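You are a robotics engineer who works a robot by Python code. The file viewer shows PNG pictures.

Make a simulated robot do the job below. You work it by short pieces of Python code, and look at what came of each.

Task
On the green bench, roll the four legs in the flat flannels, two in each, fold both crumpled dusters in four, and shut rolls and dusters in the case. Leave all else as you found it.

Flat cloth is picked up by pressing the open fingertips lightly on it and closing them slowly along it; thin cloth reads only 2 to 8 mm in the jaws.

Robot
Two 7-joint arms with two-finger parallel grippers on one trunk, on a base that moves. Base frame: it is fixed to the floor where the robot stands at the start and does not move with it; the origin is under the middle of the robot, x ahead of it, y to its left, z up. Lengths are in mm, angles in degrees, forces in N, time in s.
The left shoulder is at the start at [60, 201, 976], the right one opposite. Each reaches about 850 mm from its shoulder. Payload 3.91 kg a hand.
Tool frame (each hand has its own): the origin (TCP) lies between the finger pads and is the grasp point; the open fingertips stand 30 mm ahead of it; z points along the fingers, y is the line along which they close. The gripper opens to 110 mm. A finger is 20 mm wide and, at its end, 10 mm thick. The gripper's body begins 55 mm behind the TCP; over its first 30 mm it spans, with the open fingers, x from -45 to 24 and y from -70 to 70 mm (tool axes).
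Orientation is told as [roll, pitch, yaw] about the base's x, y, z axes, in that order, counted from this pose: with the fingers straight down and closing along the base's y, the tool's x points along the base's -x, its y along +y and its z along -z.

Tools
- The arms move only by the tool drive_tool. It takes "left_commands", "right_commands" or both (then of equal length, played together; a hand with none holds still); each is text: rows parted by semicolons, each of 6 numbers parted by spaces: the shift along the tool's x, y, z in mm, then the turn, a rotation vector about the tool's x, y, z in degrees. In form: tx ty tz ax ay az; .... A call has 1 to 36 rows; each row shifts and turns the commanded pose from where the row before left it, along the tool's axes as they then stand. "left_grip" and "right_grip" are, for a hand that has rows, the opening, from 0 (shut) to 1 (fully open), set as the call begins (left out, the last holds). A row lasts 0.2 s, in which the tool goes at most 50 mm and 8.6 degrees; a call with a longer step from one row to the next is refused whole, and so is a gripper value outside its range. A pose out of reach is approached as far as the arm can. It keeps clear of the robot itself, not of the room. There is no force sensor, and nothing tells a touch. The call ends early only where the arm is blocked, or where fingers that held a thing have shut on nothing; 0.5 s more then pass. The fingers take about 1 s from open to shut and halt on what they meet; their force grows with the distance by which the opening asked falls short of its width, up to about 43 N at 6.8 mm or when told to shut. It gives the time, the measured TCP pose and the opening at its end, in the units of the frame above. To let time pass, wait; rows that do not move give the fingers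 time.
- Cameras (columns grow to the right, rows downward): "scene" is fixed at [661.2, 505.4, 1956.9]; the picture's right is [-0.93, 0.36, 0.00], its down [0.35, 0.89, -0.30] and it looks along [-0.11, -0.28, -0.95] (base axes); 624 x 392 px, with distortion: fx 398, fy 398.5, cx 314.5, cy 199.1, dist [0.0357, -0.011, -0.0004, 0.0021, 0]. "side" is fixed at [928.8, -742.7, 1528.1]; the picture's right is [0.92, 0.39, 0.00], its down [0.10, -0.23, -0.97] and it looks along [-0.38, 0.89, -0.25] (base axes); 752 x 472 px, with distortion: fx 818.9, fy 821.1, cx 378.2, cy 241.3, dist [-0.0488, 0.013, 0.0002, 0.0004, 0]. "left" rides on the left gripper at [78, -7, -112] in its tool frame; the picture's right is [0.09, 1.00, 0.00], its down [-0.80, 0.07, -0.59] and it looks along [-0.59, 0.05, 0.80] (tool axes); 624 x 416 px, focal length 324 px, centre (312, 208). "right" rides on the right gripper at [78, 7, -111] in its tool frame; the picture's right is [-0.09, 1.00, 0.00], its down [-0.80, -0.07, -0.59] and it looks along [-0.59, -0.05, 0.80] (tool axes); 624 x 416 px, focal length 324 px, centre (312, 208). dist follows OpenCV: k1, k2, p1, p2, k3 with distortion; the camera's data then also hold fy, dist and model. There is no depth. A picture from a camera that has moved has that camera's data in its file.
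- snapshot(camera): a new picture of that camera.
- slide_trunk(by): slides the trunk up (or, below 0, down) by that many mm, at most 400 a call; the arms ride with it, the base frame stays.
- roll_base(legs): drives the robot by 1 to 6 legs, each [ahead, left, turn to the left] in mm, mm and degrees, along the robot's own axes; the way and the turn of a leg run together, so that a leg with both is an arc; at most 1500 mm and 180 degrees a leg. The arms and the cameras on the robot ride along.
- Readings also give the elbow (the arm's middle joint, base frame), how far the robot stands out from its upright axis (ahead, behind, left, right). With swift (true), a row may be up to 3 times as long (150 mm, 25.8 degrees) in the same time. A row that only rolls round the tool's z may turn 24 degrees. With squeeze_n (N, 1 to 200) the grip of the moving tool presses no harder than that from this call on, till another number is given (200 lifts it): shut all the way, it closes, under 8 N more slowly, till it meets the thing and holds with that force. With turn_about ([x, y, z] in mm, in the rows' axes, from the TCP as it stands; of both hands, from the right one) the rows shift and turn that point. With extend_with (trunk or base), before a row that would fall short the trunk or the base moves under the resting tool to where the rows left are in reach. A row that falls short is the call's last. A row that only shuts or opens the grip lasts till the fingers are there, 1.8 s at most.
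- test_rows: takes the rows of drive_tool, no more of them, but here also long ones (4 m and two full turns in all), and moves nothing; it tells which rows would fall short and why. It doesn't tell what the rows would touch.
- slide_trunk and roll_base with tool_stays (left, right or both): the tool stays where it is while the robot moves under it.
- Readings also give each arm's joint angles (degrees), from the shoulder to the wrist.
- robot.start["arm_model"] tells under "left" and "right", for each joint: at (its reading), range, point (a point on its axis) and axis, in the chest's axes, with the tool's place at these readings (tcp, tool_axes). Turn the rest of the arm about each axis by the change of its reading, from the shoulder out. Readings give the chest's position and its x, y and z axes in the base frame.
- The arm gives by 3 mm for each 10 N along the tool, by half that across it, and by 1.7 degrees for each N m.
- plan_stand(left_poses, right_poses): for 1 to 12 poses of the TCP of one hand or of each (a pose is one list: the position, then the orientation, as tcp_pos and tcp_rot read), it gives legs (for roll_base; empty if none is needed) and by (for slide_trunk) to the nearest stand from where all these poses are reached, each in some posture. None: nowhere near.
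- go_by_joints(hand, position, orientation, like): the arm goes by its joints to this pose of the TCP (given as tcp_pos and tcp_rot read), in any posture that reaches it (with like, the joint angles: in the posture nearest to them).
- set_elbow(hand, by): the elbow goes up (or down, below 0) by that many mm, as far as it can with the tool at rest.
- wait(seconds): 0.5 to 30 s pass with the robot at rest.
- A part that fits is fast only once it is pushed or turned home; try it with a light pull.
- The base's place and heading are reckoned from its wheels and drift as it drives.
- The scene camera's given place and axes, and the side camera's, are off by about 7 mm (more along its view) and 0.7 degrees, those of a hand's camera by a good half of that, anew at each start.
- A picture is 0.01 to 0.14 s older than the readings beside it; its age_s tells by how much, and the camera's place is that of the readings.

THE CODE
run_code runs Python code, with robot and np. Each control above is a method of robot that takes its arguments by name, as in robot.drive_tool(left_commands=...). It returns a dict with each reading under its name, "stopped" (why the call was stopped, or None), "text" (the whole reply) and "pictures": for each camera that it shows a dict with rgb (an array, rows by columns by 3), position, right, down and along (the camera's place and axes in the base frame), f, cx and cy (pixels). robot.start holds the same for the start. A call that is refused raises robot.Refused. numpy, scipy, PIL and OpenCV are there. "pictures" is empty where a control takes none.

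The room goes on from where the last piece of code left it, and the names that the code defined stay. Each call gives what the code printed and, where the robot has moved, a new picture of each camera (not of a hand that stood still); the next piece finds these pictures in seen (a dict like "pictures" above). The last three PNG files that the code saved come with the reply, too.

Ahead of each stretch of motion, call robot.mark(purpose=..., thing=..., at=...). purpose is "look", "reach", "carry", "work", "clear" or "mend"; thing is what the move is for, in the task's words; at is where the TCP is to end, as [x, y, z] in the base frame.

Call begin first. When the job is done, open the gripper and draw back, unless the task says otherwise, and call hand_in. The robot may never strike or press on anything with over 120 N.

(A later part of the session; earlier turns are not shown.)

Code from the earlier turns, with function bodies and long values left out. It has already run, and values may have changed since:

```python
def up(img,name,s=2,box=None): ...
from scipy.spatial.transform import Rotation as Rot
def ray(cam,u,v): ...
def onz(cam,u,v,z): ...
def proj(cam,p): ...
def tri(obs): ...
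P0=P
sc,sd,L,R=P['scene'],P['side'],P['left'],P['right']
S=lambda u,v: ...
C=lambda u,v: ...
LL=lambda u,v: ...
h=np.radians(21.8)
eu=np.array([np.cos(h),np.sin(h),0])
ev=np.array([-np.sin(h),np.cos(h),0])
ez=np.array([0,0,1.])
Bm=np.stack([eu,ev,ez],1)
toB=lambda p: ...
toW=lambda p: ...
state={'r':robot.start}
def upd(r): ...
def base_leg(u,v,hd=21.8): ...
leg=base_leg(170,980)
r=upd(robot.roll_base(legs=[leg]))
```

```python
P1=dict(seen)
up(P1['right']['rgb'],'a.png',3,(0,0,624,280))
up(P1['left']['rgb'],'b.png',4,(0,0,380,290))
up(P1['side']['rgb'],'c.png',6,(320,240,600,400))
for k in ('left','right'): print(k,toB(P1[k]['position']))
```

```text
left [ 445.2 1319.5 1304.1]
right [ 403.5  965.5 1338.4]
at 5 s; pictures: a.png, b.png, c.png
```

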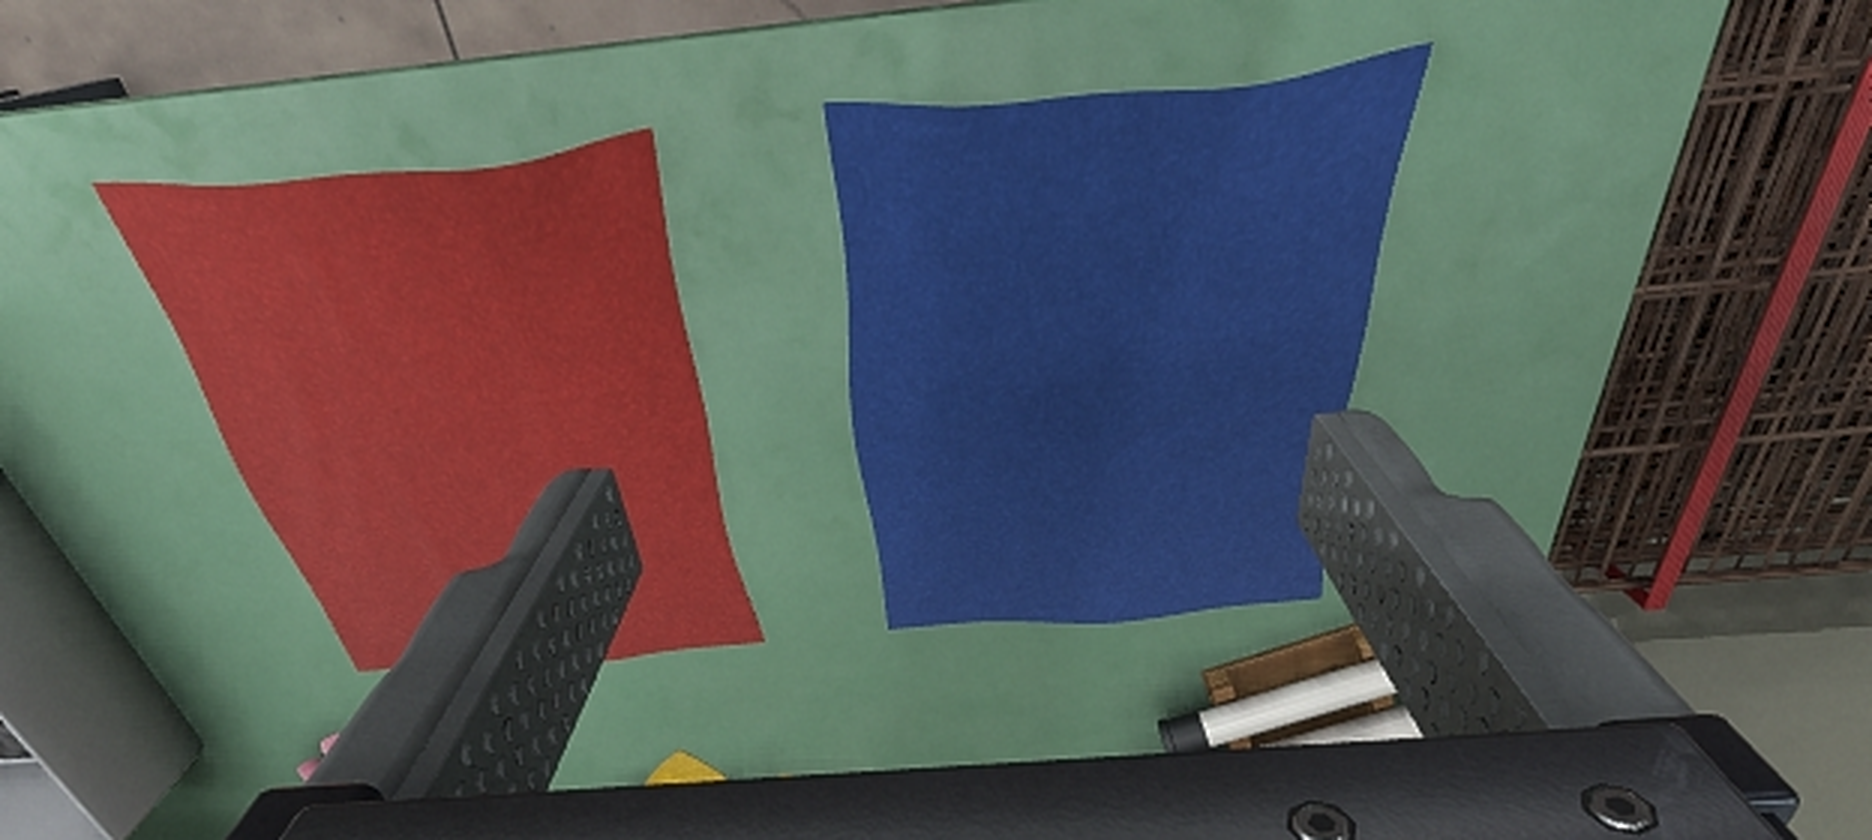

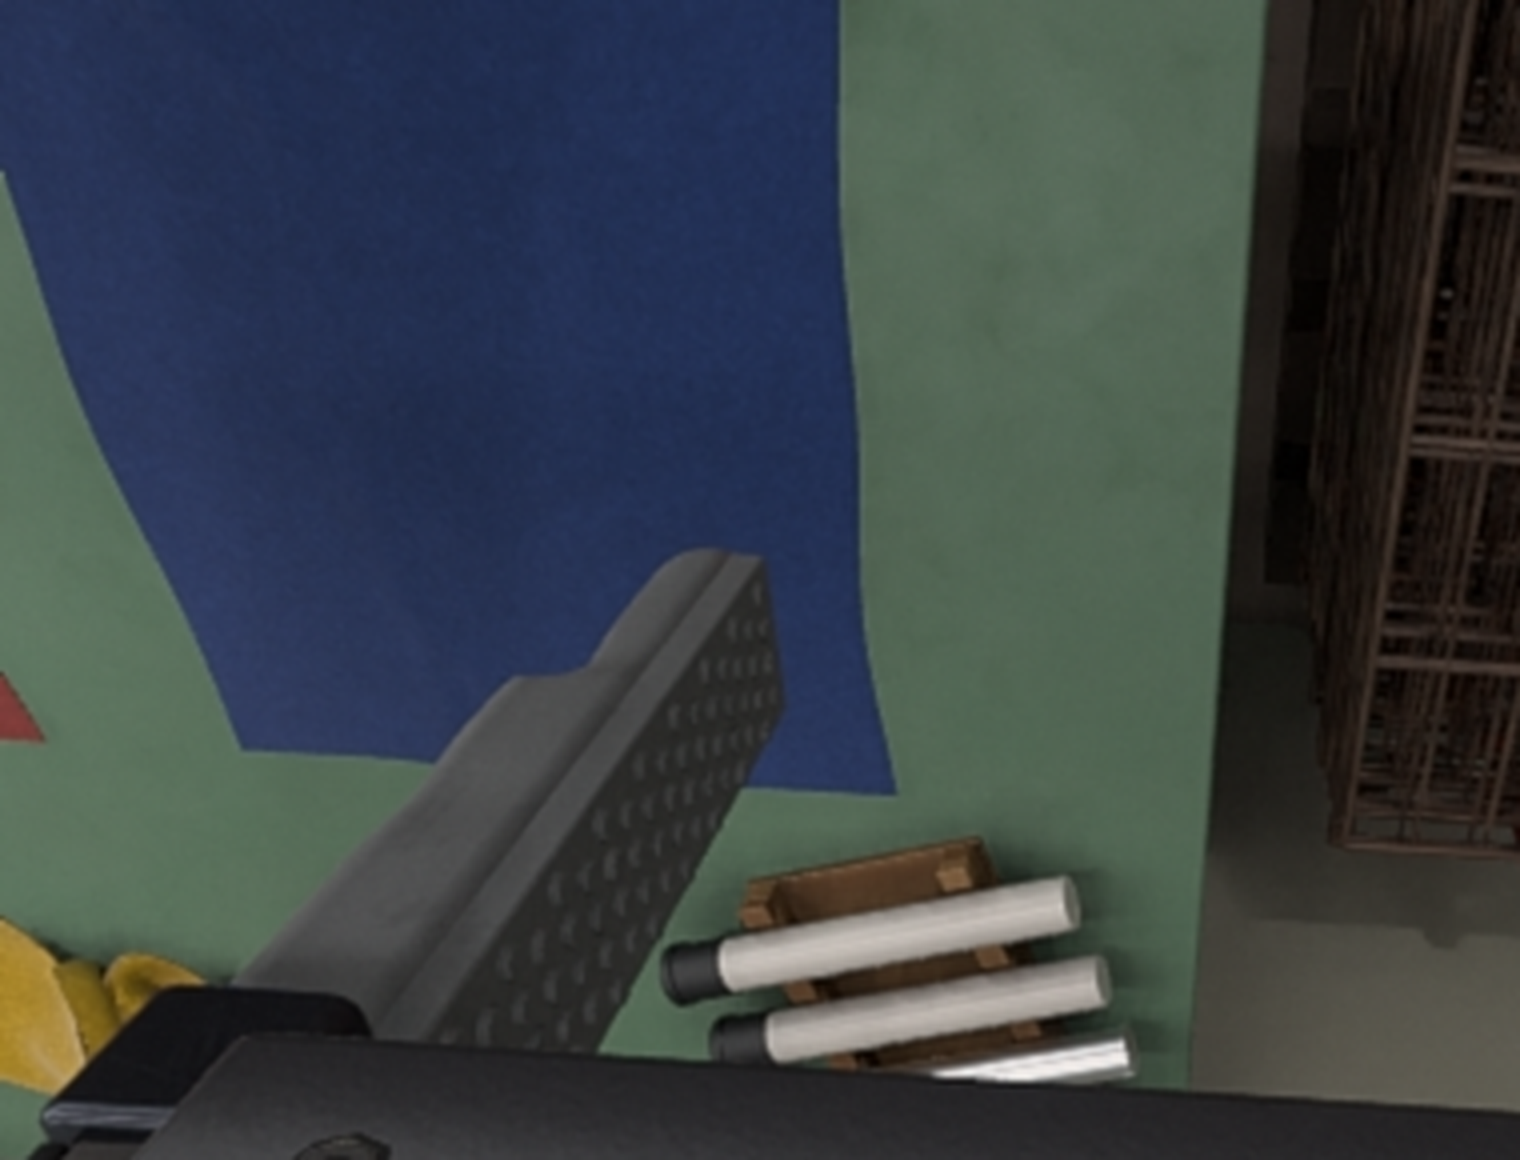

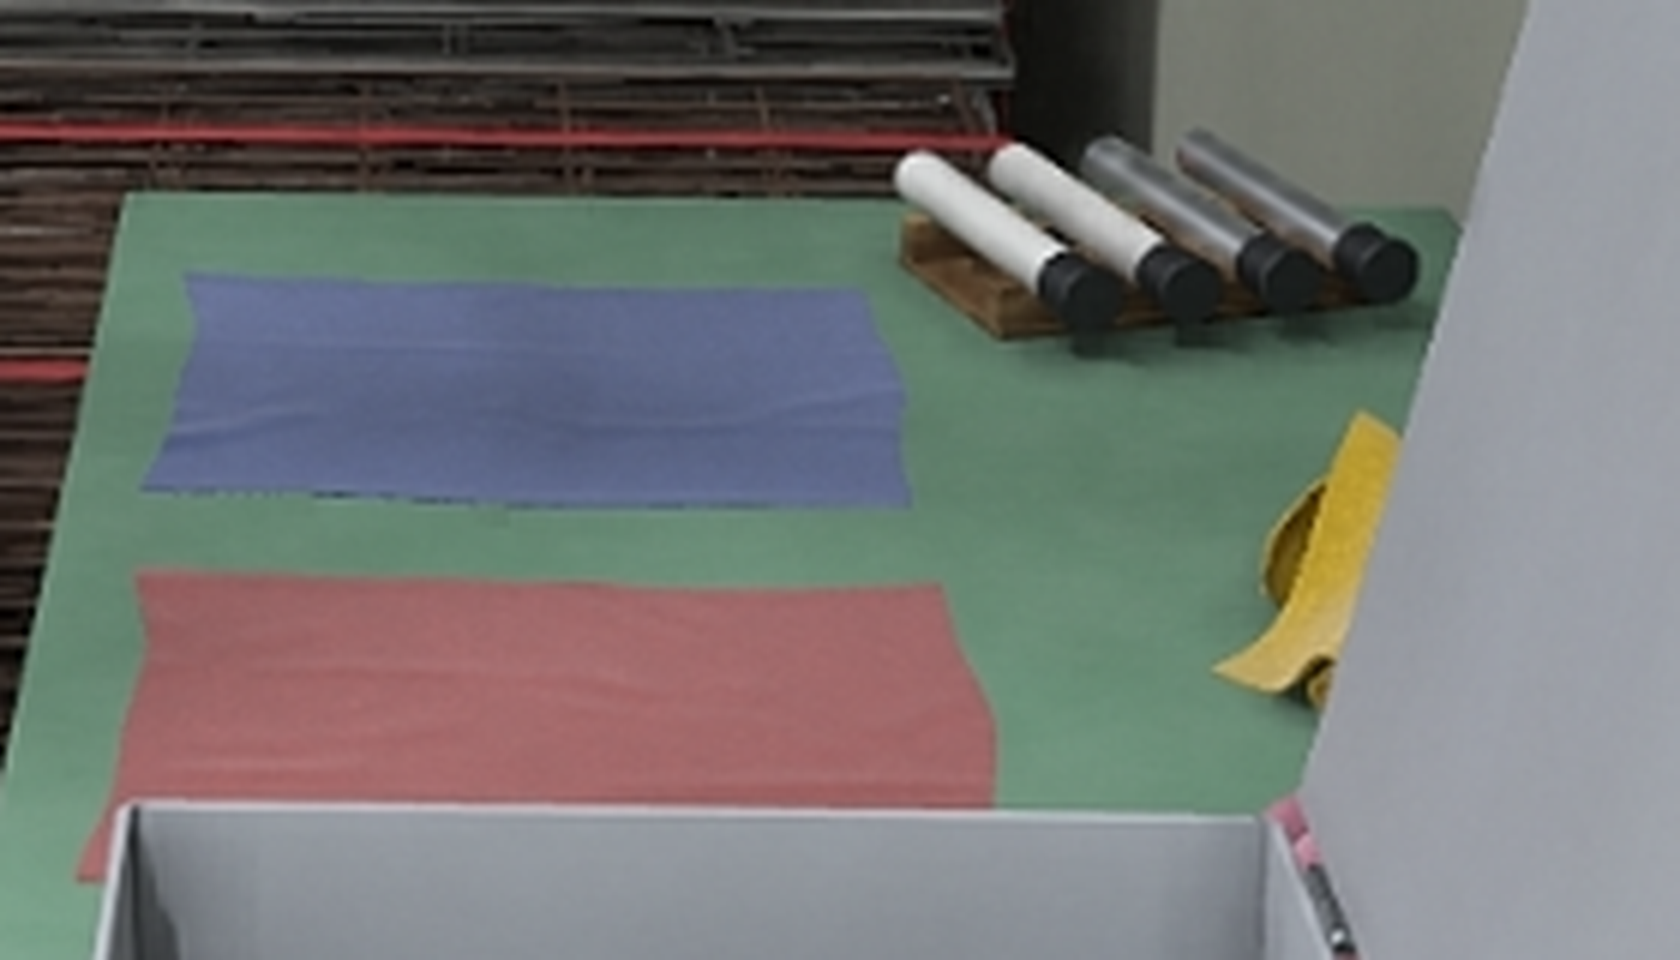

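```python
def px(cam,s,x0=0,y0=0):
    return lambda u,v:(cam,x0+(u+.5)/s-.5,y0+(v+.5)/s-.5)
R1=px(P1['right'],3);L1=px(P1['left'],4);S1=px(P1['side'],6,320,240)
def T(*o):
    p,e=tri(o);return toB(p),e
print('blue far right',T(R1(888,630),L1(242,750)))
print('blue far left',T(R1(1322,597),L1(897,795)))
print('red far left',T(R1(765,641),L1(46,742)))
print('rack',T(R1(1203,669),L1(748,882)))
print('leg1 cap/white',T(R1(1207,729),L1(722,966)))
for z in (800,):
  for n,o in dict(b_nr=R1(824,102),b_nl=R1(1433,42),b_fl=R1(1322,597),b_fr=R1(888,630),r_nr=R1(92,183),r_nl=R1(653,127),r_fl=R1(765,641),r_fr=R1(358,670),e1=R1(130,97),e2=R1(990,0),e3=R1(1730,0),e4=R1(1548,555),case=R1(203,747),
    Lb_fr=L1(242,750),Lb_fl=L1(897,795),Le=L1(1266,0),Le2=L1(1190,1085)).items(): print(n,toB(onz(*o,z)))
for z in (835,):
  for n,o in dict(l1a=L1(668,975),l1b=L1(1072,903),l2a=L1(716,1040),l2b=L1(1102,983),l3b=L1(1130,1056),w1=L1(900,910),w2=L1(905,960)).items(): print(n,toB(onz(*o,z)))
```

```text
blue far right (array([792.1, 890. , 811.4]), [1.6, 1.6])
blue far left (array([ 799.8, 1180.2,  806.8]), [1.4, 1.4])
red far left (array([792.4, 805.4, 812.3]), [2.4, 2.4])
rack (array([ 853.3, 1104.3,  809.2]), [2.9, 2.9])
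leg1 cap/white (array([ 875.3, 1100.1,  846.2]), [2.5, 2.5])
b_nr [474.  902.3 800. ]
b_nl [ 480.7 1195.4  800. ]
b_fl [ 803.1 1182.7  800. ]
b_fr [798.4 888.5 800. ]
r_nr [469.4 521.4 800. ]
r_nl [475.6 815.5 800. ]
r_fl [798.5 802.2 800. ]
r_fr [792.1 509.2 800. ]
e1 [434.6 564.3 800. ]
e2 [440.7 986.8 800. ]
e3 [ 478.5 1330.   800. ]
e4 [ 785.4 1325.3  800. ]
case [850.7 358.4 800. ]
Lb_fr [802.2 879.1 800. ]
Lb_fl [ 806.4 1178.   800. ]
Le [ 478.1 1327.3  800. ]
Le2 [ 995.6 1324.8  800. ]
l1a [ 897.3 1066.5  835. ]
l1b [ 837.6 1264.   835. ]
l2a [ 941.1 1082.1  835. ]
l2b [ 887.7 1278.2  835. ]
l3b [ 937.9 1292.7  835. ]
w1 [ 847.6 1183.3  835. ]
w2 [ 879.2 1182.9  835. ]
at 5 s; pictures: none, as the robot has not moved
```

```python
from scipy.spatial.transform import Slerp
from scipy.interpolate import CubicSpline, PchipInterpolator
R0=np.diag([-1.,1,-1])
def rpy2R(r): return Rot.from_euler('xyz',r,degrees=True).as_matrix()@R0
def R2rpy(M): return Rot.from_matrix(M@R0).as_euler('xyz',degrees=True)
def rx(a): return Rot.from_euler('x',a,degrees=True).as_matrix()
def ry(a): return Rot.from_euler('y',a,degrees=True).as_matrix()
def rz(a): return Rot.from_euler('z',a,degrees=True).as_matrix()
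def ori(yaw=0,fwd=0,left=0):
    # bench-frame tool orientation: yaw about z, then fingers leaned toward +u (fwd) and +v (left)
    return rx(left)@ry(-fwd)@rz(yaw)@R0
def meas(hand,r=None):
    r=r or state['r']
    return toB(r[hand+'_tcp_pos']),Bm.T@rpy2R(r[hand+'_tcp_rot'])
cmd={}
def sync(*hands):
    for hnd in hands or ('left','right'): cmd[hnd]=meas(hnd)
sync()
def path(start,wps,n=None,step=40,astep=7.5,ease=True):
    ps=[np.array(start[0],float)]+[np.array(w[0],float) for w in wps]
    Rs=[start[1]]
    for w in wps: Rs.append(Rs[-1] if w[1] is None else w[1])
    d=[max(np.linalg.norm(ps[i+1]-ps[i])/step,np.degrees(Rot.from_matrix(Rs[i].T@Rs[i+1]).magnitude())/astep,1e-3) for i in range(len(wps))]
    s=np.r_[0,np.cumsum(d)]
    f=PchipInterpolator(s,np.array(ps)); sl=Slerp(s,Rot.from_matrix(np.array(Rs)))
    m=n or max(1,int(np.ceil(s[-1]))+(1 if ease and s[-1]>1 else 0))
    while True:
        w=np.ones(m)
        if ease and m>=3: w[0]=.55;w[-1]=.45
        t=np.clip(np.cumsum(w)/w.sum()*s[-1],0,s[-1])
        out=[(f(x),sl(x).as_matrix()) for x in t]
        pr=[start]+out
        ok=all(np.linalg.norm(pr[i+1][0]-pr[i][0])<49 and np.degrees(Rot.from_matrix(pr[i][1].T@pr[i+1][1]).magnitude())<8.5 for i in range(m))
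        if ok or n: return out
        m+=1
def rows(start,poses):
    p,Q=start;o=[]
    for q,W in poses:
        t=Q.T@(np.array(q)-p);a=np.degrees(Rot.from_matrix(Q.T@W).as_rotvec())
        o.append(' '.join('%.3f'%x for x in [*t,*a]));p,Q=np.array(q,float),W
    return '; '.join(o)
def plan(left=None,right=None,**k):
    W={a:b for a,b in (('left',left),('right',right)) if b}
    ps={a:path(cmd[a],b,**k) for a,b in W.items()}
    n=max(len(x) for x in ps.values())
    if len(ps)>1: ps={a:path(cmd[a],b,**{**k,'n':n}) for a,b in W.items()}
    return ps
def test(left=None,right=None,**k):
    ps=plan(left,right,**k)
    return robot.test_rows(**{a+'_commands':rows(cmd[a],p) for a,p in ps.items()})['text']
def report(r):
    s='t=%.1f stopped=%s'%(r['time_s'],r['stopped'])
    for a in ('left','right'):
        p,Q=meas(a,r); e=np.degrees(Rot.from_matrix(cmd[a][1].T@Q).magnitude())
        s+='\n %s p=%s err=%s aerr=%.1f grip=%.1f q=%s elb=%s'%(a,p,p-cmd[a][0],e,r[a+'_grip_width'],np.round(r[a+'_joint angles']).astype(int),np.round(toB(r[a+'_elbow'])).astype(int))
    print(s)
def play(ps,lg=None,rg=None,quiet=False,**kw):
    a={hn+'_commands':rows(cmd[hn],p) for hn,p in ps.items()}
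    if lg is not None:a['left_grip']=float(np.clip(lg/110,0,1))
    if rg is not None:a['right_grip']=float(np.clip(rg/110,0,1))
    r=upd(robot.drive_tool(**a,**kw))
    for hn,p in ps.items(): cmd[hn]=(np.array(p[-1][0],float),p[-1][1])
    if not quiet or r['stopped']: report(r)
    if r['stopped']:
        print(r['text']); sync(*ps.keys()); raise RuntimeError('stopped')
    return r
def go(left=None,right=None,lg=None,rg=None,quiet=False,kw={},**k):
    return play(plan(left,right,**k),lg,rg,quiet,**kw)
def grip(lg=None,rg=None,n=1,**kw):
    ps={a:[cmd[a]]*n for a,g in (('left',lg),('right',rg)) if g is not None}
    return play(ps,lg,rg,**kw)
def mark(purpose,thing,at): robot.mark(purpose=purpose,thing=thing,at=[round(float(x),1) for x in toW(at)])
print(cmd)
print(test(left=[([850,1185,990],ori(-73))]))
print(test(left=[([858,1165,870],ori(-73))]))
for f in (20,30,40): print(f,test(left=[([1005-24*np.sin(np.radians(f)),1210,846+24*np.cos(np.radians(f))],ori(-73,f))]))
# chest plate
for u,v in [(153,345),(153,372),(262,345),(262,370),(298,330)]:
    o,rr=ray(P1['side'],u,v);o=toB(o);rr=toB(rr);print([o+rr*(vv-o[1])/rr[1] for vv in (680,)])
```

```text
{'left': (array([ 523.3, 1326.2, 1192.6]), array([[-1.,  0.,  0.],
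       [ 0.,  1.,  0.],
       [ 0.,  0., -1.]])), 'right': (array([ 481.4,  956.6, 1226.9]), array([[-1.,  0., -0.],
       [ 0.,  1.,  0.],
       [ 0.,  0., -1.]]))}
every row is in reach
every row is in reach
20 left hand would fall short: row 14, 15, 16 (row 14: joint 4 at its end (1 is at the shoulder); short by 21.0 mm and 2.0 degrees; no clear posture reaches the last pose from here; it does with the base 100.0 mm ahead and 0.0 to the left; with extend_with the robot looks for a place from which the rows are in reach)
30 left hand would fall short: row 16 (row 16: joint 4 at its end (1 is at the shoulder); short by 14.0 mm and 2.0 degrees; no clear posture reaches the last pose from here; it does with the base 100.0 mm ahead and 0.0 to the left; it does with the tool turned by [18.0, -24.0, 4.0] degrees about the base axes; with extend_with the robot looks for a place from which the rows are in reach)
40 every row is in reach
[array([ 39.9, 680. , 834.4])]
[array([ 35. , 680. , 768.5])]
[array([288.3, 680. , 837.2])]
[array([286. , 680. , 776.6])]
[array([370.5, 680. , 873.8])]
at 5 s; pictures: scene, side
```

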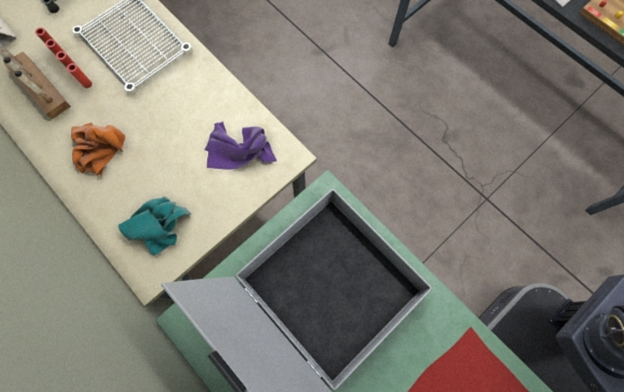

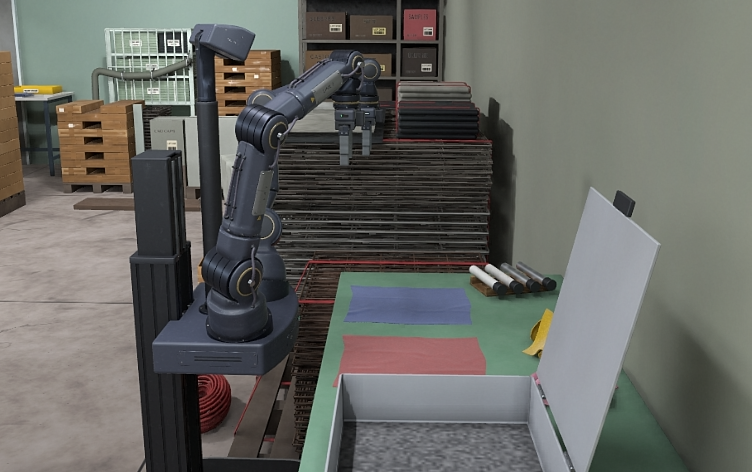

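```python
mark('reach','first leg',[852,1180,975])
r=go(left=[([700,1260,1090],ori(-40)),([852,1180,975],ori(-73))],right=[([610,860,1060],ori(0))],lg=38,rg=38)
P2=r['pictures']
def save(cam,name,s=2.5,box=None): up(cam['rgb'],name,s,box)
print(P2.keys())
save(P2['left'],'a.png',3,(0,0,624,290));save(P2['right'],'b.png',3,(0,0,624,290))
```

```text
t=8.7 stopped=None
 left p=[ 851.6 1179.7  975.8] err=[-0.4 -0.3  0.8] aerr=0.2 grip=37.8 q=[ -2  65  10  13 -30 102 -72] elb=[ 544 1185 1114]
 right p=[ 609.5  859.8 1060.6] err=[-0.5 -0.2  0.6] aerr=0.2 grip=38.4 q=[-29  22   1  82 -18  85  32] elb=[ 340  697 1291]
dict_keys([])
Traceback (most recent call last):
  File "code9", line 7, in <module>
    save(P2['left'],'a.png',3,(0,0,624,290));save(P2['right'],'b.png',3,(0,0,624,290))
         ~~^^^^^^^^
KeyError: 'left'
at 9 s; pictures: scene, right, left, side
```

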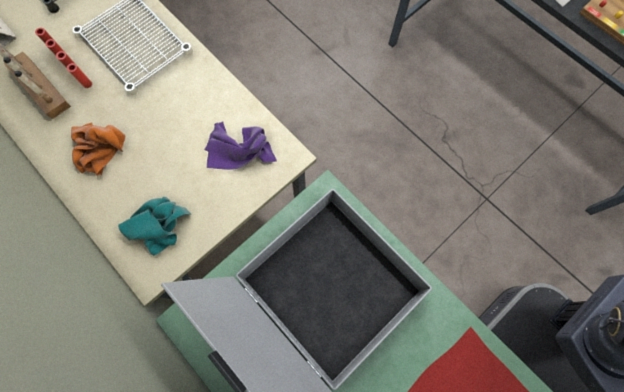

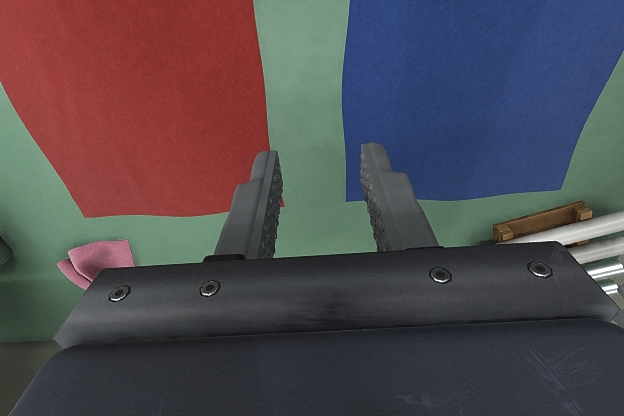

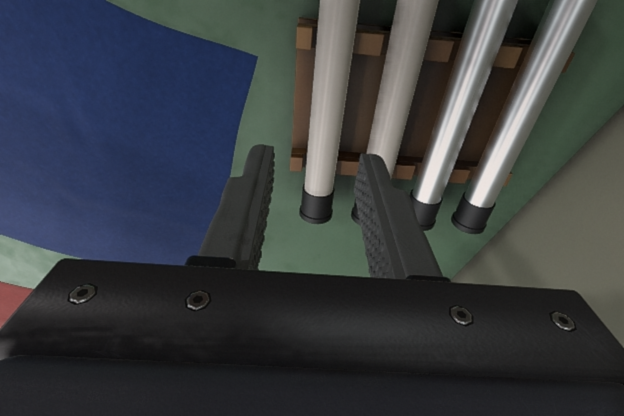

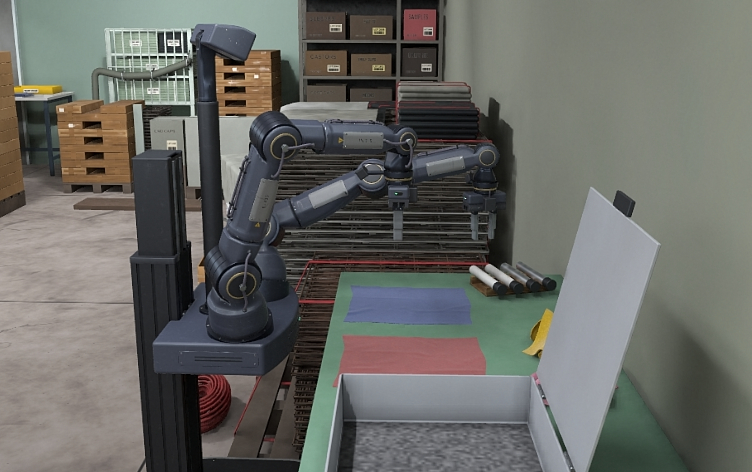

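```python
def save(cam,name,s=2.5,box=None): up(cam['rgb'],name,s,box)
P2=dict(seen)
print(robot.snapshot(camera='left').keys())
save(P2['left'],'a.png',4,(200,0,624,290));save(P2['right'],'b.png',3,(0,0,624,290))
```

```text
dict_keys(['stopped', 'text', 'taken', 'pictures'])
at 9 s; pictures: a.png, b.png
```

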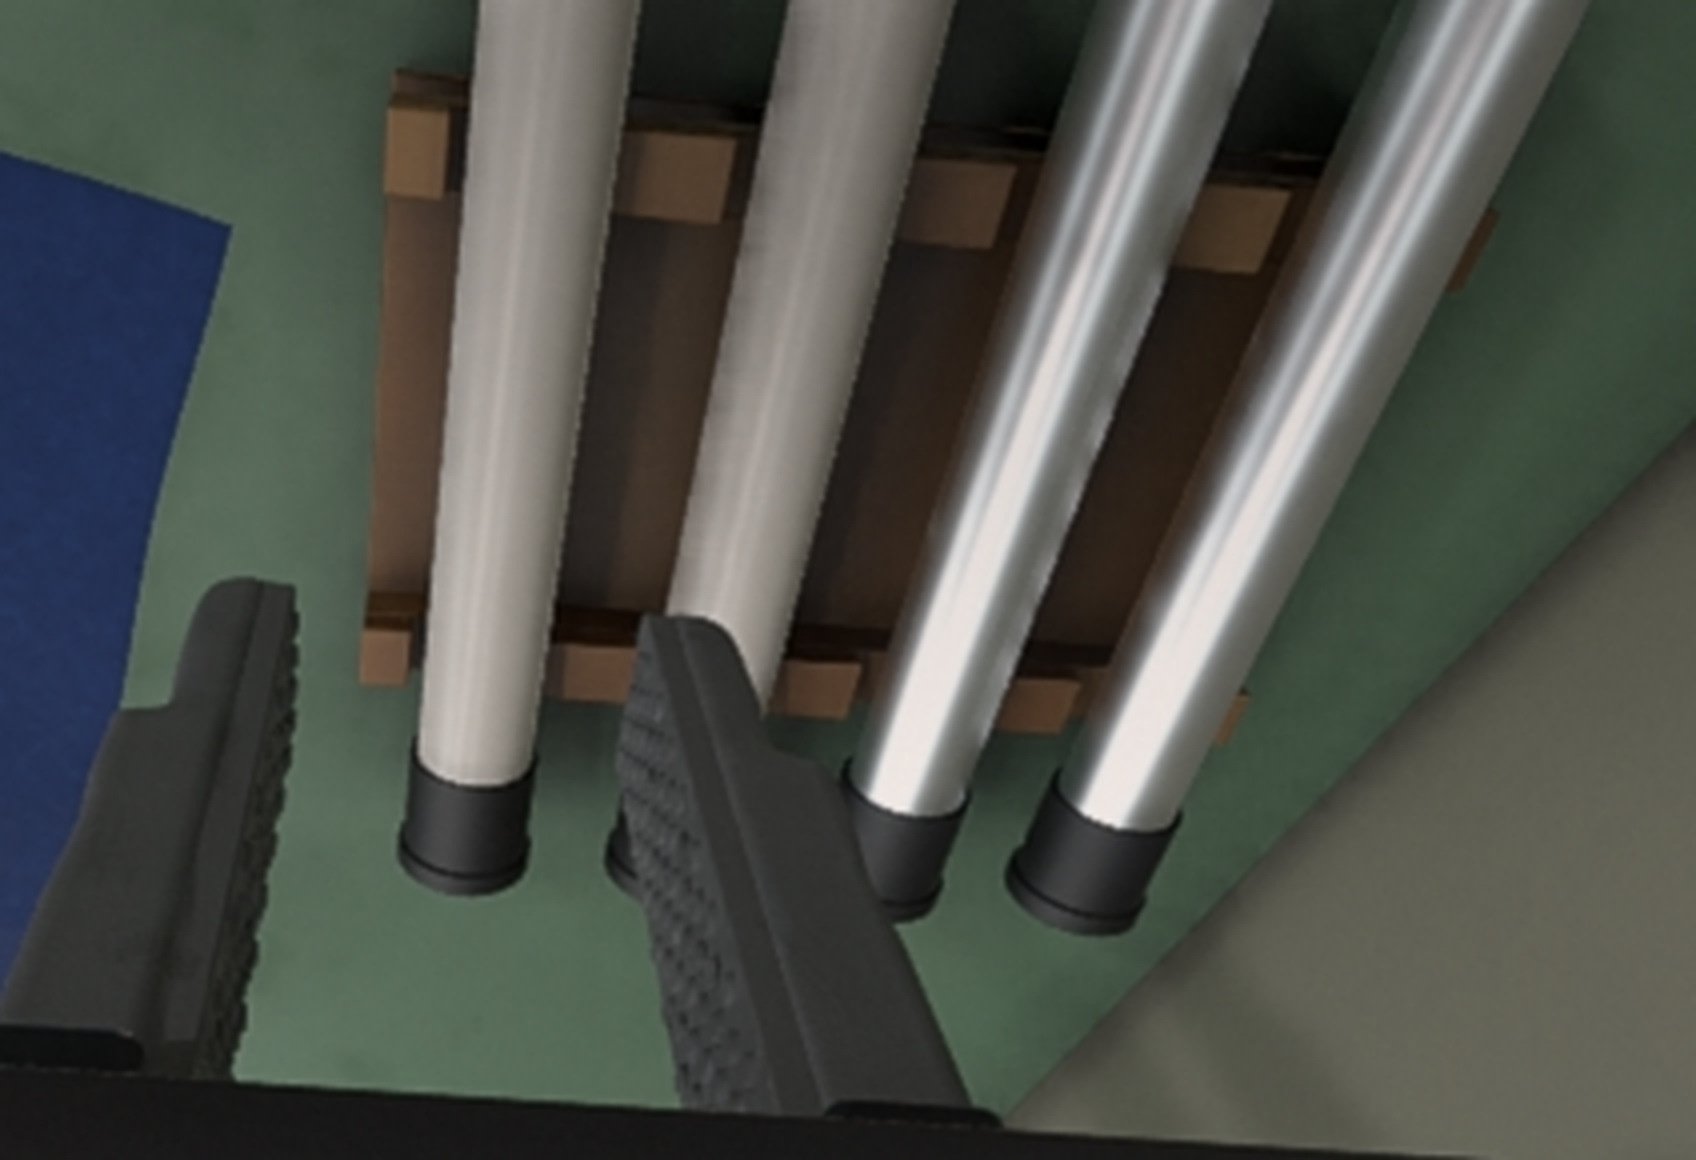

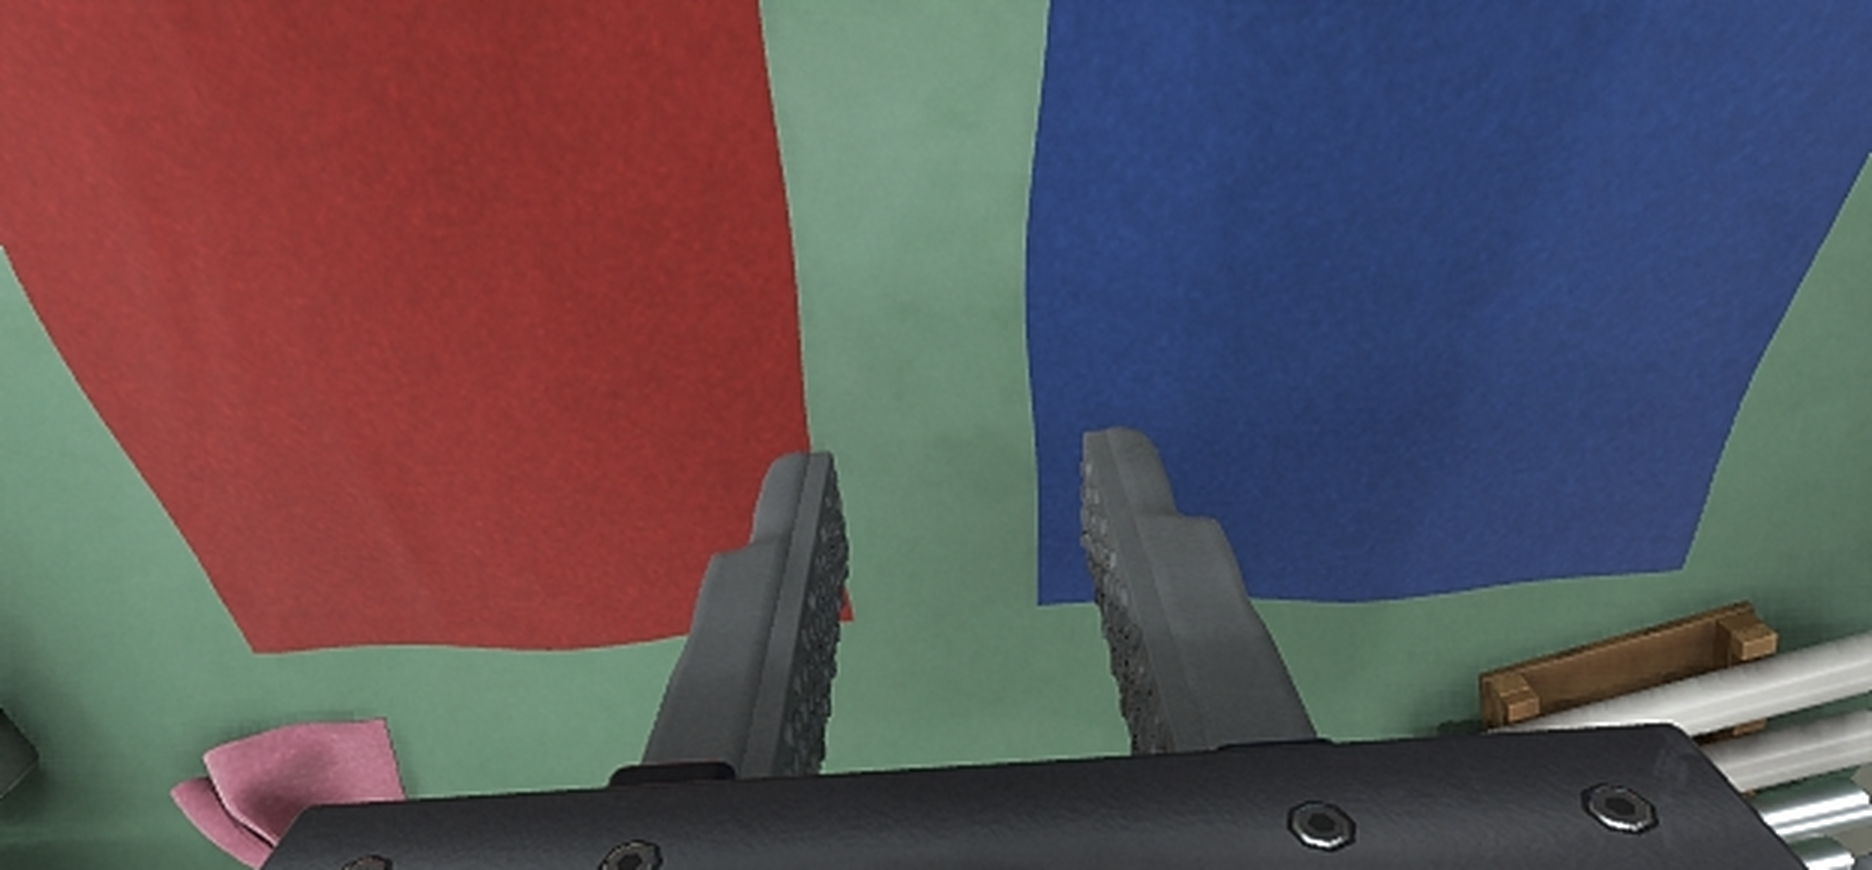

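```python
from scipy.optimize import least_squares
corr={k:np.zeros(6) for k in ('left','right','side','scene')}
def fix(cam,name,c=None):
    c=corr[name] if c is None else c
    A=np.stack([cam['right'],cam['down'],cam['along']],1).astype(float)
    A2=A@Rot.from_rotvec(np.radians(c[3:])).as_matrix()
    d=dict(cam);d.update(position=np.array(cam['position'])+A@c[:3],right=A2[:,0],down=A2[:,1],along=A2[:,2],name=name,raw=cam);return d
def toolcam(name):
    cam=P0[name];p=np.array(robot.start[name+'_tcp_pos']);Q=rpy2R(robot.start[name+'_tcp_rot'])
    d=dict(cam);d.update(position=Q.T@(cam['position']-p),right=Q.T@cam['right'],down=Q.T@cam['down'],along=Q.T@cam['along']);return d
TC={k:toolcam(k) for k in ('left','right')}
L2=px(P2['left'],4,200,0);R2=px(P2['right'],3)
tips=[('left',L2(294,586)[1:],[10,-18.9,30]),('left',L2(642,615)[1:],[10,18.9,30]),('left',L1(762,558)[1:],[10,-55,30]),('left',LL(1098,402)[1:],[10,55,30]),
 ('right',R2(831,452)[1:],[10,-19.2,30]),('right',R2(1085,431)[1:],[10,19.2,30]),('right',R1(611,469)[1:],[10,-55,30]),('right',R1(1316,414)[1:],[10,55,30])]
for n,uv,p in tips: print(n,np.array(uv),proj(TC[n],p))
obs={ # name: (on bench plane?, [(camname,obs)])
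 'b_fr':(1,[('right',R1(888,630)),('left',L1(242,750)),('right',R2(1038,606)),('side',S1(912,506))]),
 'b_fl':(1,[('right',R1(1322,597)),('left',L1(897,795)),('right',R2(1684,569)),('left',L2(232,226)),('side',S1(866,291))]),
 'r_fl':(1,[('right',R1(765,641)),('left',L1(46,742)),('right',R2(853,621)),('side',S1(943,583))]),
 'r_fr':(1,[('right',R1(358,670)),('right',R2(253,653))]),
 'b_nr':(1,[('right',R1(824,102)),('side',S1(141,490))]),
 'b_nl':(1,[('right',R1(1433,42)),('side',S1(184,272))]),
 'r_nl':(1,[('right',R1(653,127)),('side',S1(135,574))]),
 'r_nr':(1,[('right',R1(92,183)),('side',S1(76,881))]),
 'case':(0,[('right',R1(203,747)),('right',R2(38,757))]),
 'peg1':(0,[('left',L2(361,682)),('right',R2(1503,697)),('left',L1(742,910))]),
 'peg2':(0,[('left',L2(388,108)),('right',R2(1768,627)),('left',L1(966,858))]),
}
def BA(obs,tips,extra=[]):
    names=list(obs);X0=np.array([tri([o for _,o in obs[n][1]])[0] for n in names])
    cams=['left','right','side']
    def res(x):
        c={k:x[6*i:6*i+6] for i,k in enumerate(cams)};z=x[18];X=x[19:].reshape(-1,3);e=[]
        for n,p in zip(names,X):
            for cn,(cam,u,v) in obs[n][1]: e+=list((proj(fix(cam,cn,c[cn]),p)[0]-[u,v])/.6)
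            if obs[n][0]: e.append((p[2]-z)/.5)
        for cn,uv,p in tips: e+=list((proj(fix(TC[cn],cn,c[cn]),p)[0]-uv)/2.)
        for k in cams:
            s=1 if k=='side' else .55
            e+=list(c[k][:3]/(6*s))+list(c[k][3:]/(.5*s))
        return np.array(e)
    so=least_squares(res,np.r_[np.zeros(18),805,X0.ravel()],loss='soft_l1')
    cov=np.linalg.inv(so.jac.T@so.jac)
    print('cost',so.cost,'z',so.x[18],'+-',cov[18,18]**.5)
    for i,k in enumerate(cams): corr[k]=so.x[6*i:6*i+6];print(k,np.round(corr[k],2).tolist())
    for n,p in zip(names,so.x[19:].reshape(-1,3)): print(n,toB(p))
    print(so.fun)
BA(obs,tips)
```

```text
left [273.1 146.1] [[276.4 142.7]]
left [360.1 153.4] [[355.6 149.2]]
left [190.1 139.1] [[198.9 136.4]]
left [438.9 160.5] [[429.4 155.2]]
right [276.7 150.3] [[269.7 150.8]]
right [361.3 143.3] [[350.  144.4]]
right [203.3 156. ] [[196.7 156.7]]
right [438.3 137.7] [[426.8 138.2]]
cost 14.08794375284522 z 799.9537203771147 +- 1.7717117316535584
left [0.1, -4.18, 10.87, -0.17, -0.14, -0.05]
right [-4.62, -0.72, 2.55, -0.23, 0.19, -0.17]
side [-0.77, 1.02, -1.68, -0.33, 0.57, 0.02]
b_fr [799.9 886.4 800.1]
b_fl [ 804.9 1179.9  799.7]
r_fl [801.8 799.5 800. ]
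r_fr [796.4 506.8 800. ]
b_nr [476.5 898.5 800. ]
b_nl [ 481.9 1190.5  800. ]
r_nl [478.6 811.8 799.8]
r_nr [473.7 519.2 800. ]
case [856.1 355.3 798.4]
peg1 [ 860.1 1104.6  820.2]
peg2 [ 826.1 1213.2  818.1]
[ 0.3 -0.4  0.3  0.1 -0.4 -0.5  1.1  0.1  0.4  0.1  0.2  0.3  0.5  0.   0.  -0.3  0.2 -0.2 -1.3 -0.6 -0.1  0.5  0.1 -0.   0.1 -0.1 -0.2  0.4  0.1 -0.3  0.3
  0.2 -0.2  0.   0.1 -0.  -0.   0.5  0.2  0.1 -0.1  0.2  0.8  0.2 -0.2  0.1 -0.1 -1.5 -0.3  0.1  0.2 -0.4  0.  -0.  -0.  -0.2  0.   0.1  0.1 -0.6 -0.   2.1
 -1.4 -1.2  0.   0.   0.  -0.8 -0.1  1.1  0.6  0.1 -0.3 -0.1  0.3  0.2 -0.  -0.4  0.6 -0.2 -0.8  0.2  0.  -0.2 -0.2  0.   0.  -1.3  3.3 -0.6 -0.5 -0.2 -1.4
 -0.2  0.8 -0.8  0.7 -0.6 -0.1  0.2 -0.3 -0.7  1.1  0. ]
at 9 s; pictures: none, as the robot has not moved
```

```python
def rayB(o,name):
    cam,u,v=o;a,b=ray(fix(cam,name),u,v);return toB(a),toB(b)
def onB(o,name,z=800):
    a,b=rayB(o,name);return a+b*(z-a[2])/b[2]
sil={0:[('left',L2(*x)) for x in [(480,0),(420,740),(640,0),(535,750)]]+[('left',L1(*x)) for x in [(724,940),(1060,878),(730,993),(1068,930)]]+[('right',R2(*x)) for x in [(1560,707),(1860,635),(1700,731),(1860,690)]],
 1:[('left',L2(*x)) for x in [(789,0),(668,610),(952,0),(764,710)]]+[('left',L1(*x)) for x in [(772,1012),(1095,957),(778,1062),(1100,1007)]],
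 2:[('left',L2(*x)) for x in [(1101,0),(856,775),(1272,0),(965,795)]],
 3:[('left',L2(*x)) for x in [(1403,0),(1062,775),(1589,0),(1176,810)]]}
def res(x):
    e=[]
    for i,l in sil.items():
        p=np.array([x[2+2*i],1170,x[0]]);a=np.radians(x[3+2*i]);d=np.array([-np.sin(a),np.cos(a),0])
        for cn,o in l:
            o_,r_=rayB(o,cn);n=np.cross(d,r_);n/=np.linalg.norm(n);e.append(abs((o_-p)@n)-x[1])
    return e
so=least_squares(res,[835,13,865,17,915,17,965,17,1015,17]);print(so.x,so.fun)
zl=so.x[0]
print('cap ends',[onB(L2(*x),'left',zl) for x in [(465,850),(1077,890)]],[onB(L1(*x),'left',zl) for x in [(668,975),(716,1040)]])
print('open ends',[onB(L1(*x),'left',zl) for x in [(1072,903),(1102,983),(1130,1056)]])
print('cap dia',np.linalg.norm(onB(L2(398,850),'left',zl)-onB(L2(530,852),'left',zl)))
LG=so.x
```

```text
[ 828.4   12.5  867.9   17.3  920.3   17.2  973.5   17.6 1024.9   17.3] [ 0.4  0.3  0.2  0.8  0.  -0.4  0.7 -0.1  1.8 -1.1 -0.3 -0.7  0.6  0.  -0.4 -0.2 -0.  -0.9  0.4  0.3 -0.1 -0.4 -0.1 -0.4 -0.2  0.  -0.2  0. ]
cap ends [array([ 897.8, 1074.6,  828.4]), array([1042. , 1119.4,  828.4])] [array([ 899. , 1066.8,  828.4]), array([ 942.7, 1082.3,  828.4])]
open ends [array([ 839.3, 1263.4,  828.4]), array([ 889.1, 1277.4,  828.4]), array([ 939.1, 1291.8,  828.4])]
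cap dia 31.713627452767877
at 9 s; pictures: none, as the robot has not moved
```

```python
legc=[np.array([868.7,1167.5,828.4])+i*50*np.array([.955,.297,0]) for i in range(4)]
g=legc[0]+[0,0,23]
mark('reach','first leg',g)
go(left=[(g+[0,0,55],ori(-72.7)),(g,None)],step=30)
def snap(*names):
    return {n:robot.snapshot(camera=n)['pictures'][n] for n in names}
s=snap('left');save(s['left'],'a.png',2)
r=grip(lg=0,squeeze_n=25)
```

```text
t=10.4 stopped=None
 left p=[ 867.7 1167.   852. ] err=[-1.  -0.5  0.6] aerr=0.3 grip=37.8 q=[  2  70  10  26 -30  85 -68] elb=[ 555 1196 1083]
 right p=[ 609.5  859.8 1060.7] err=[-0.5 -0.2  0.7] aerr=0.2 grip=38.4 q=[-29  22   1  82 -18  85  32] elb=[ 340  697 1291]
t=11.7 stopped=None
 left p=[ 867.6 1167.7  852.1] err=[-1.1  0.2  0.7] aerr=0.2 grip=24.3 q=[  2  70  10  26 -30  86 -68] elb=[ 556 1195 1081]
 right p=[ 609.6  859.8 1060.6] err=[-0.4 -0.2  0.6] aerr=0.2 grip=38.4 q=[-29  22   1  82 -18  85  32] elb=[ 340  697 1291]
at 12 s; pictures: scene, left, side, a.png
```

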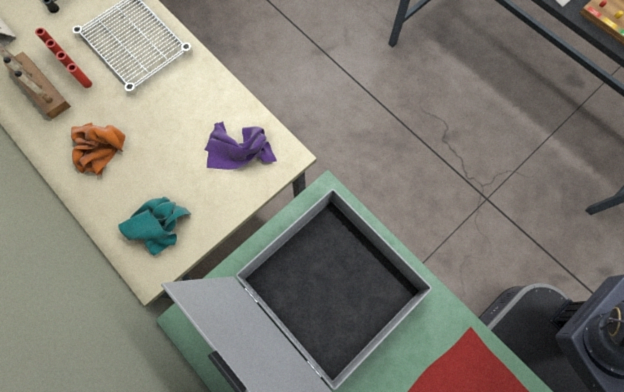

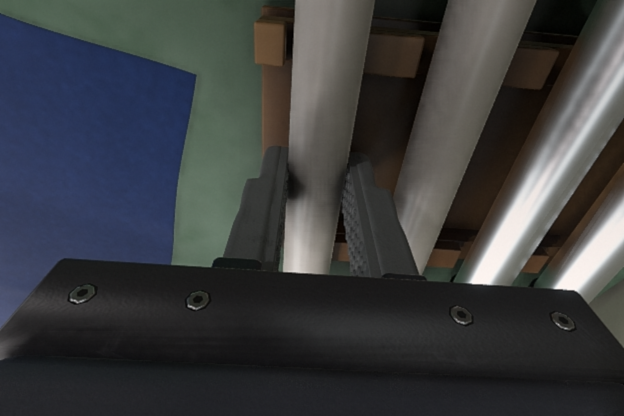

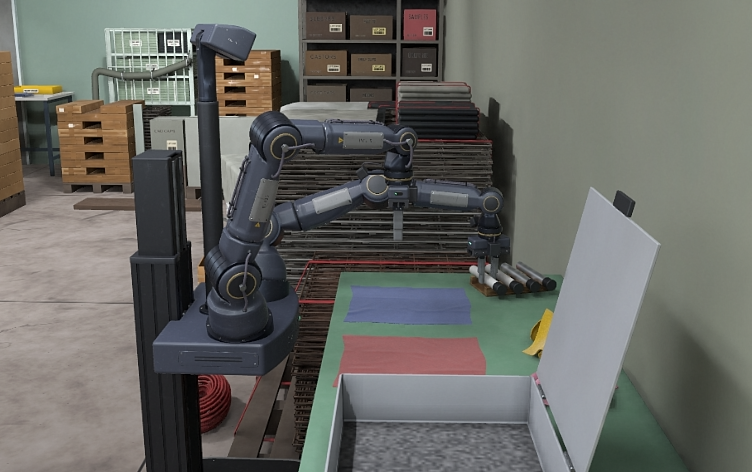

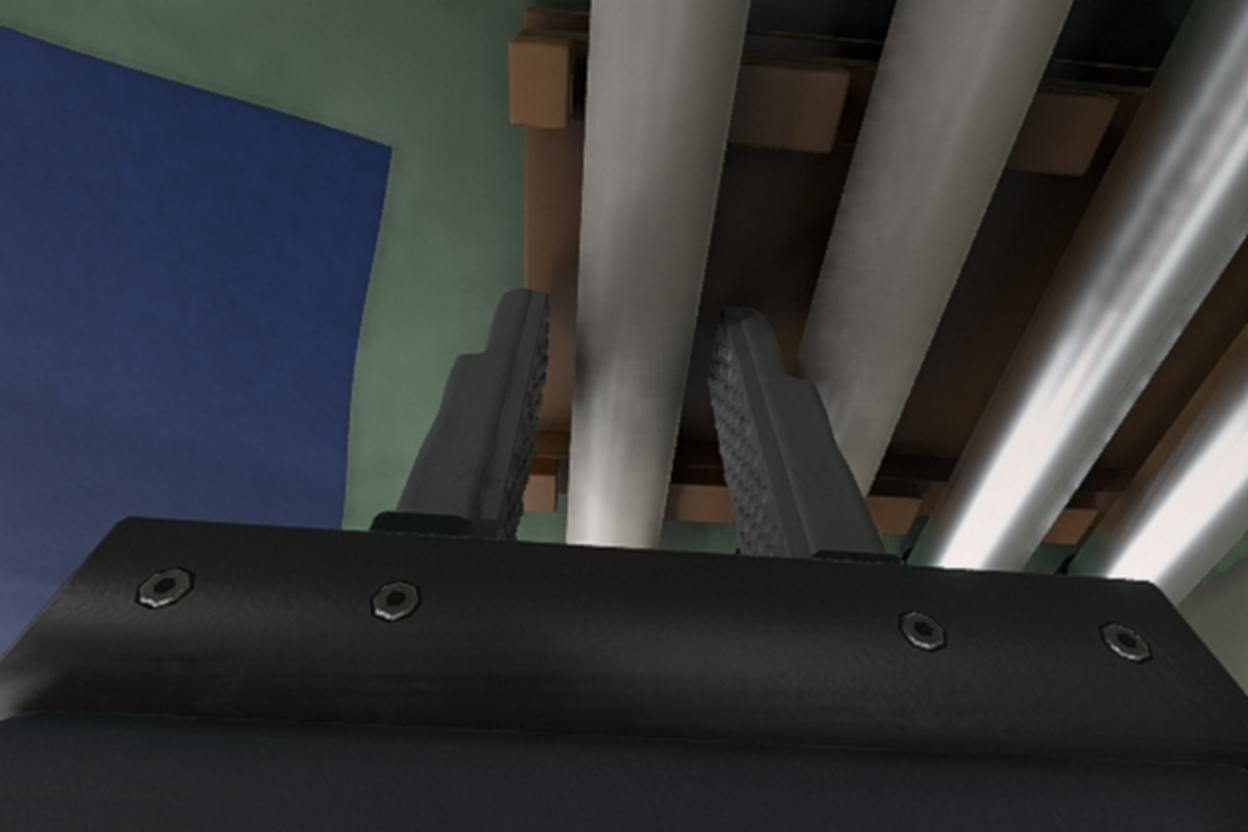

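```python
t=np.array([707,1037,841.])
mark('carry','first leg',t)
go(left=[(g+[-2,0,30],None),([835,1140,905],ori(-76)),([725,1050,885],ori(-90)),(t+[0,0,14],None),(t,None)],step=30)
s=snap('left','right');save(s['left'],'a.png',2);save(s['right'],'b.png',2)
```

```text
t=14.9 stopped=None
 left p=[ 706.8 1037.1  842.8] err=[-0.2  0.1  1.8] aerr=0.2 grip=24.3 q=[ -6  48  14  83 -34  61 -53] elb=[ 485 1200 1201]
 right p=[ 609.5  859.6 1060.6] err=[-0.5 -0.4  0.6] aerr=0.2 grip=38.4 q=[-29  22   1  82 -18  85  32] elb=[ 340  697 1292]
at 15 s; pictures: scene, left, side, a.png, b.png
```

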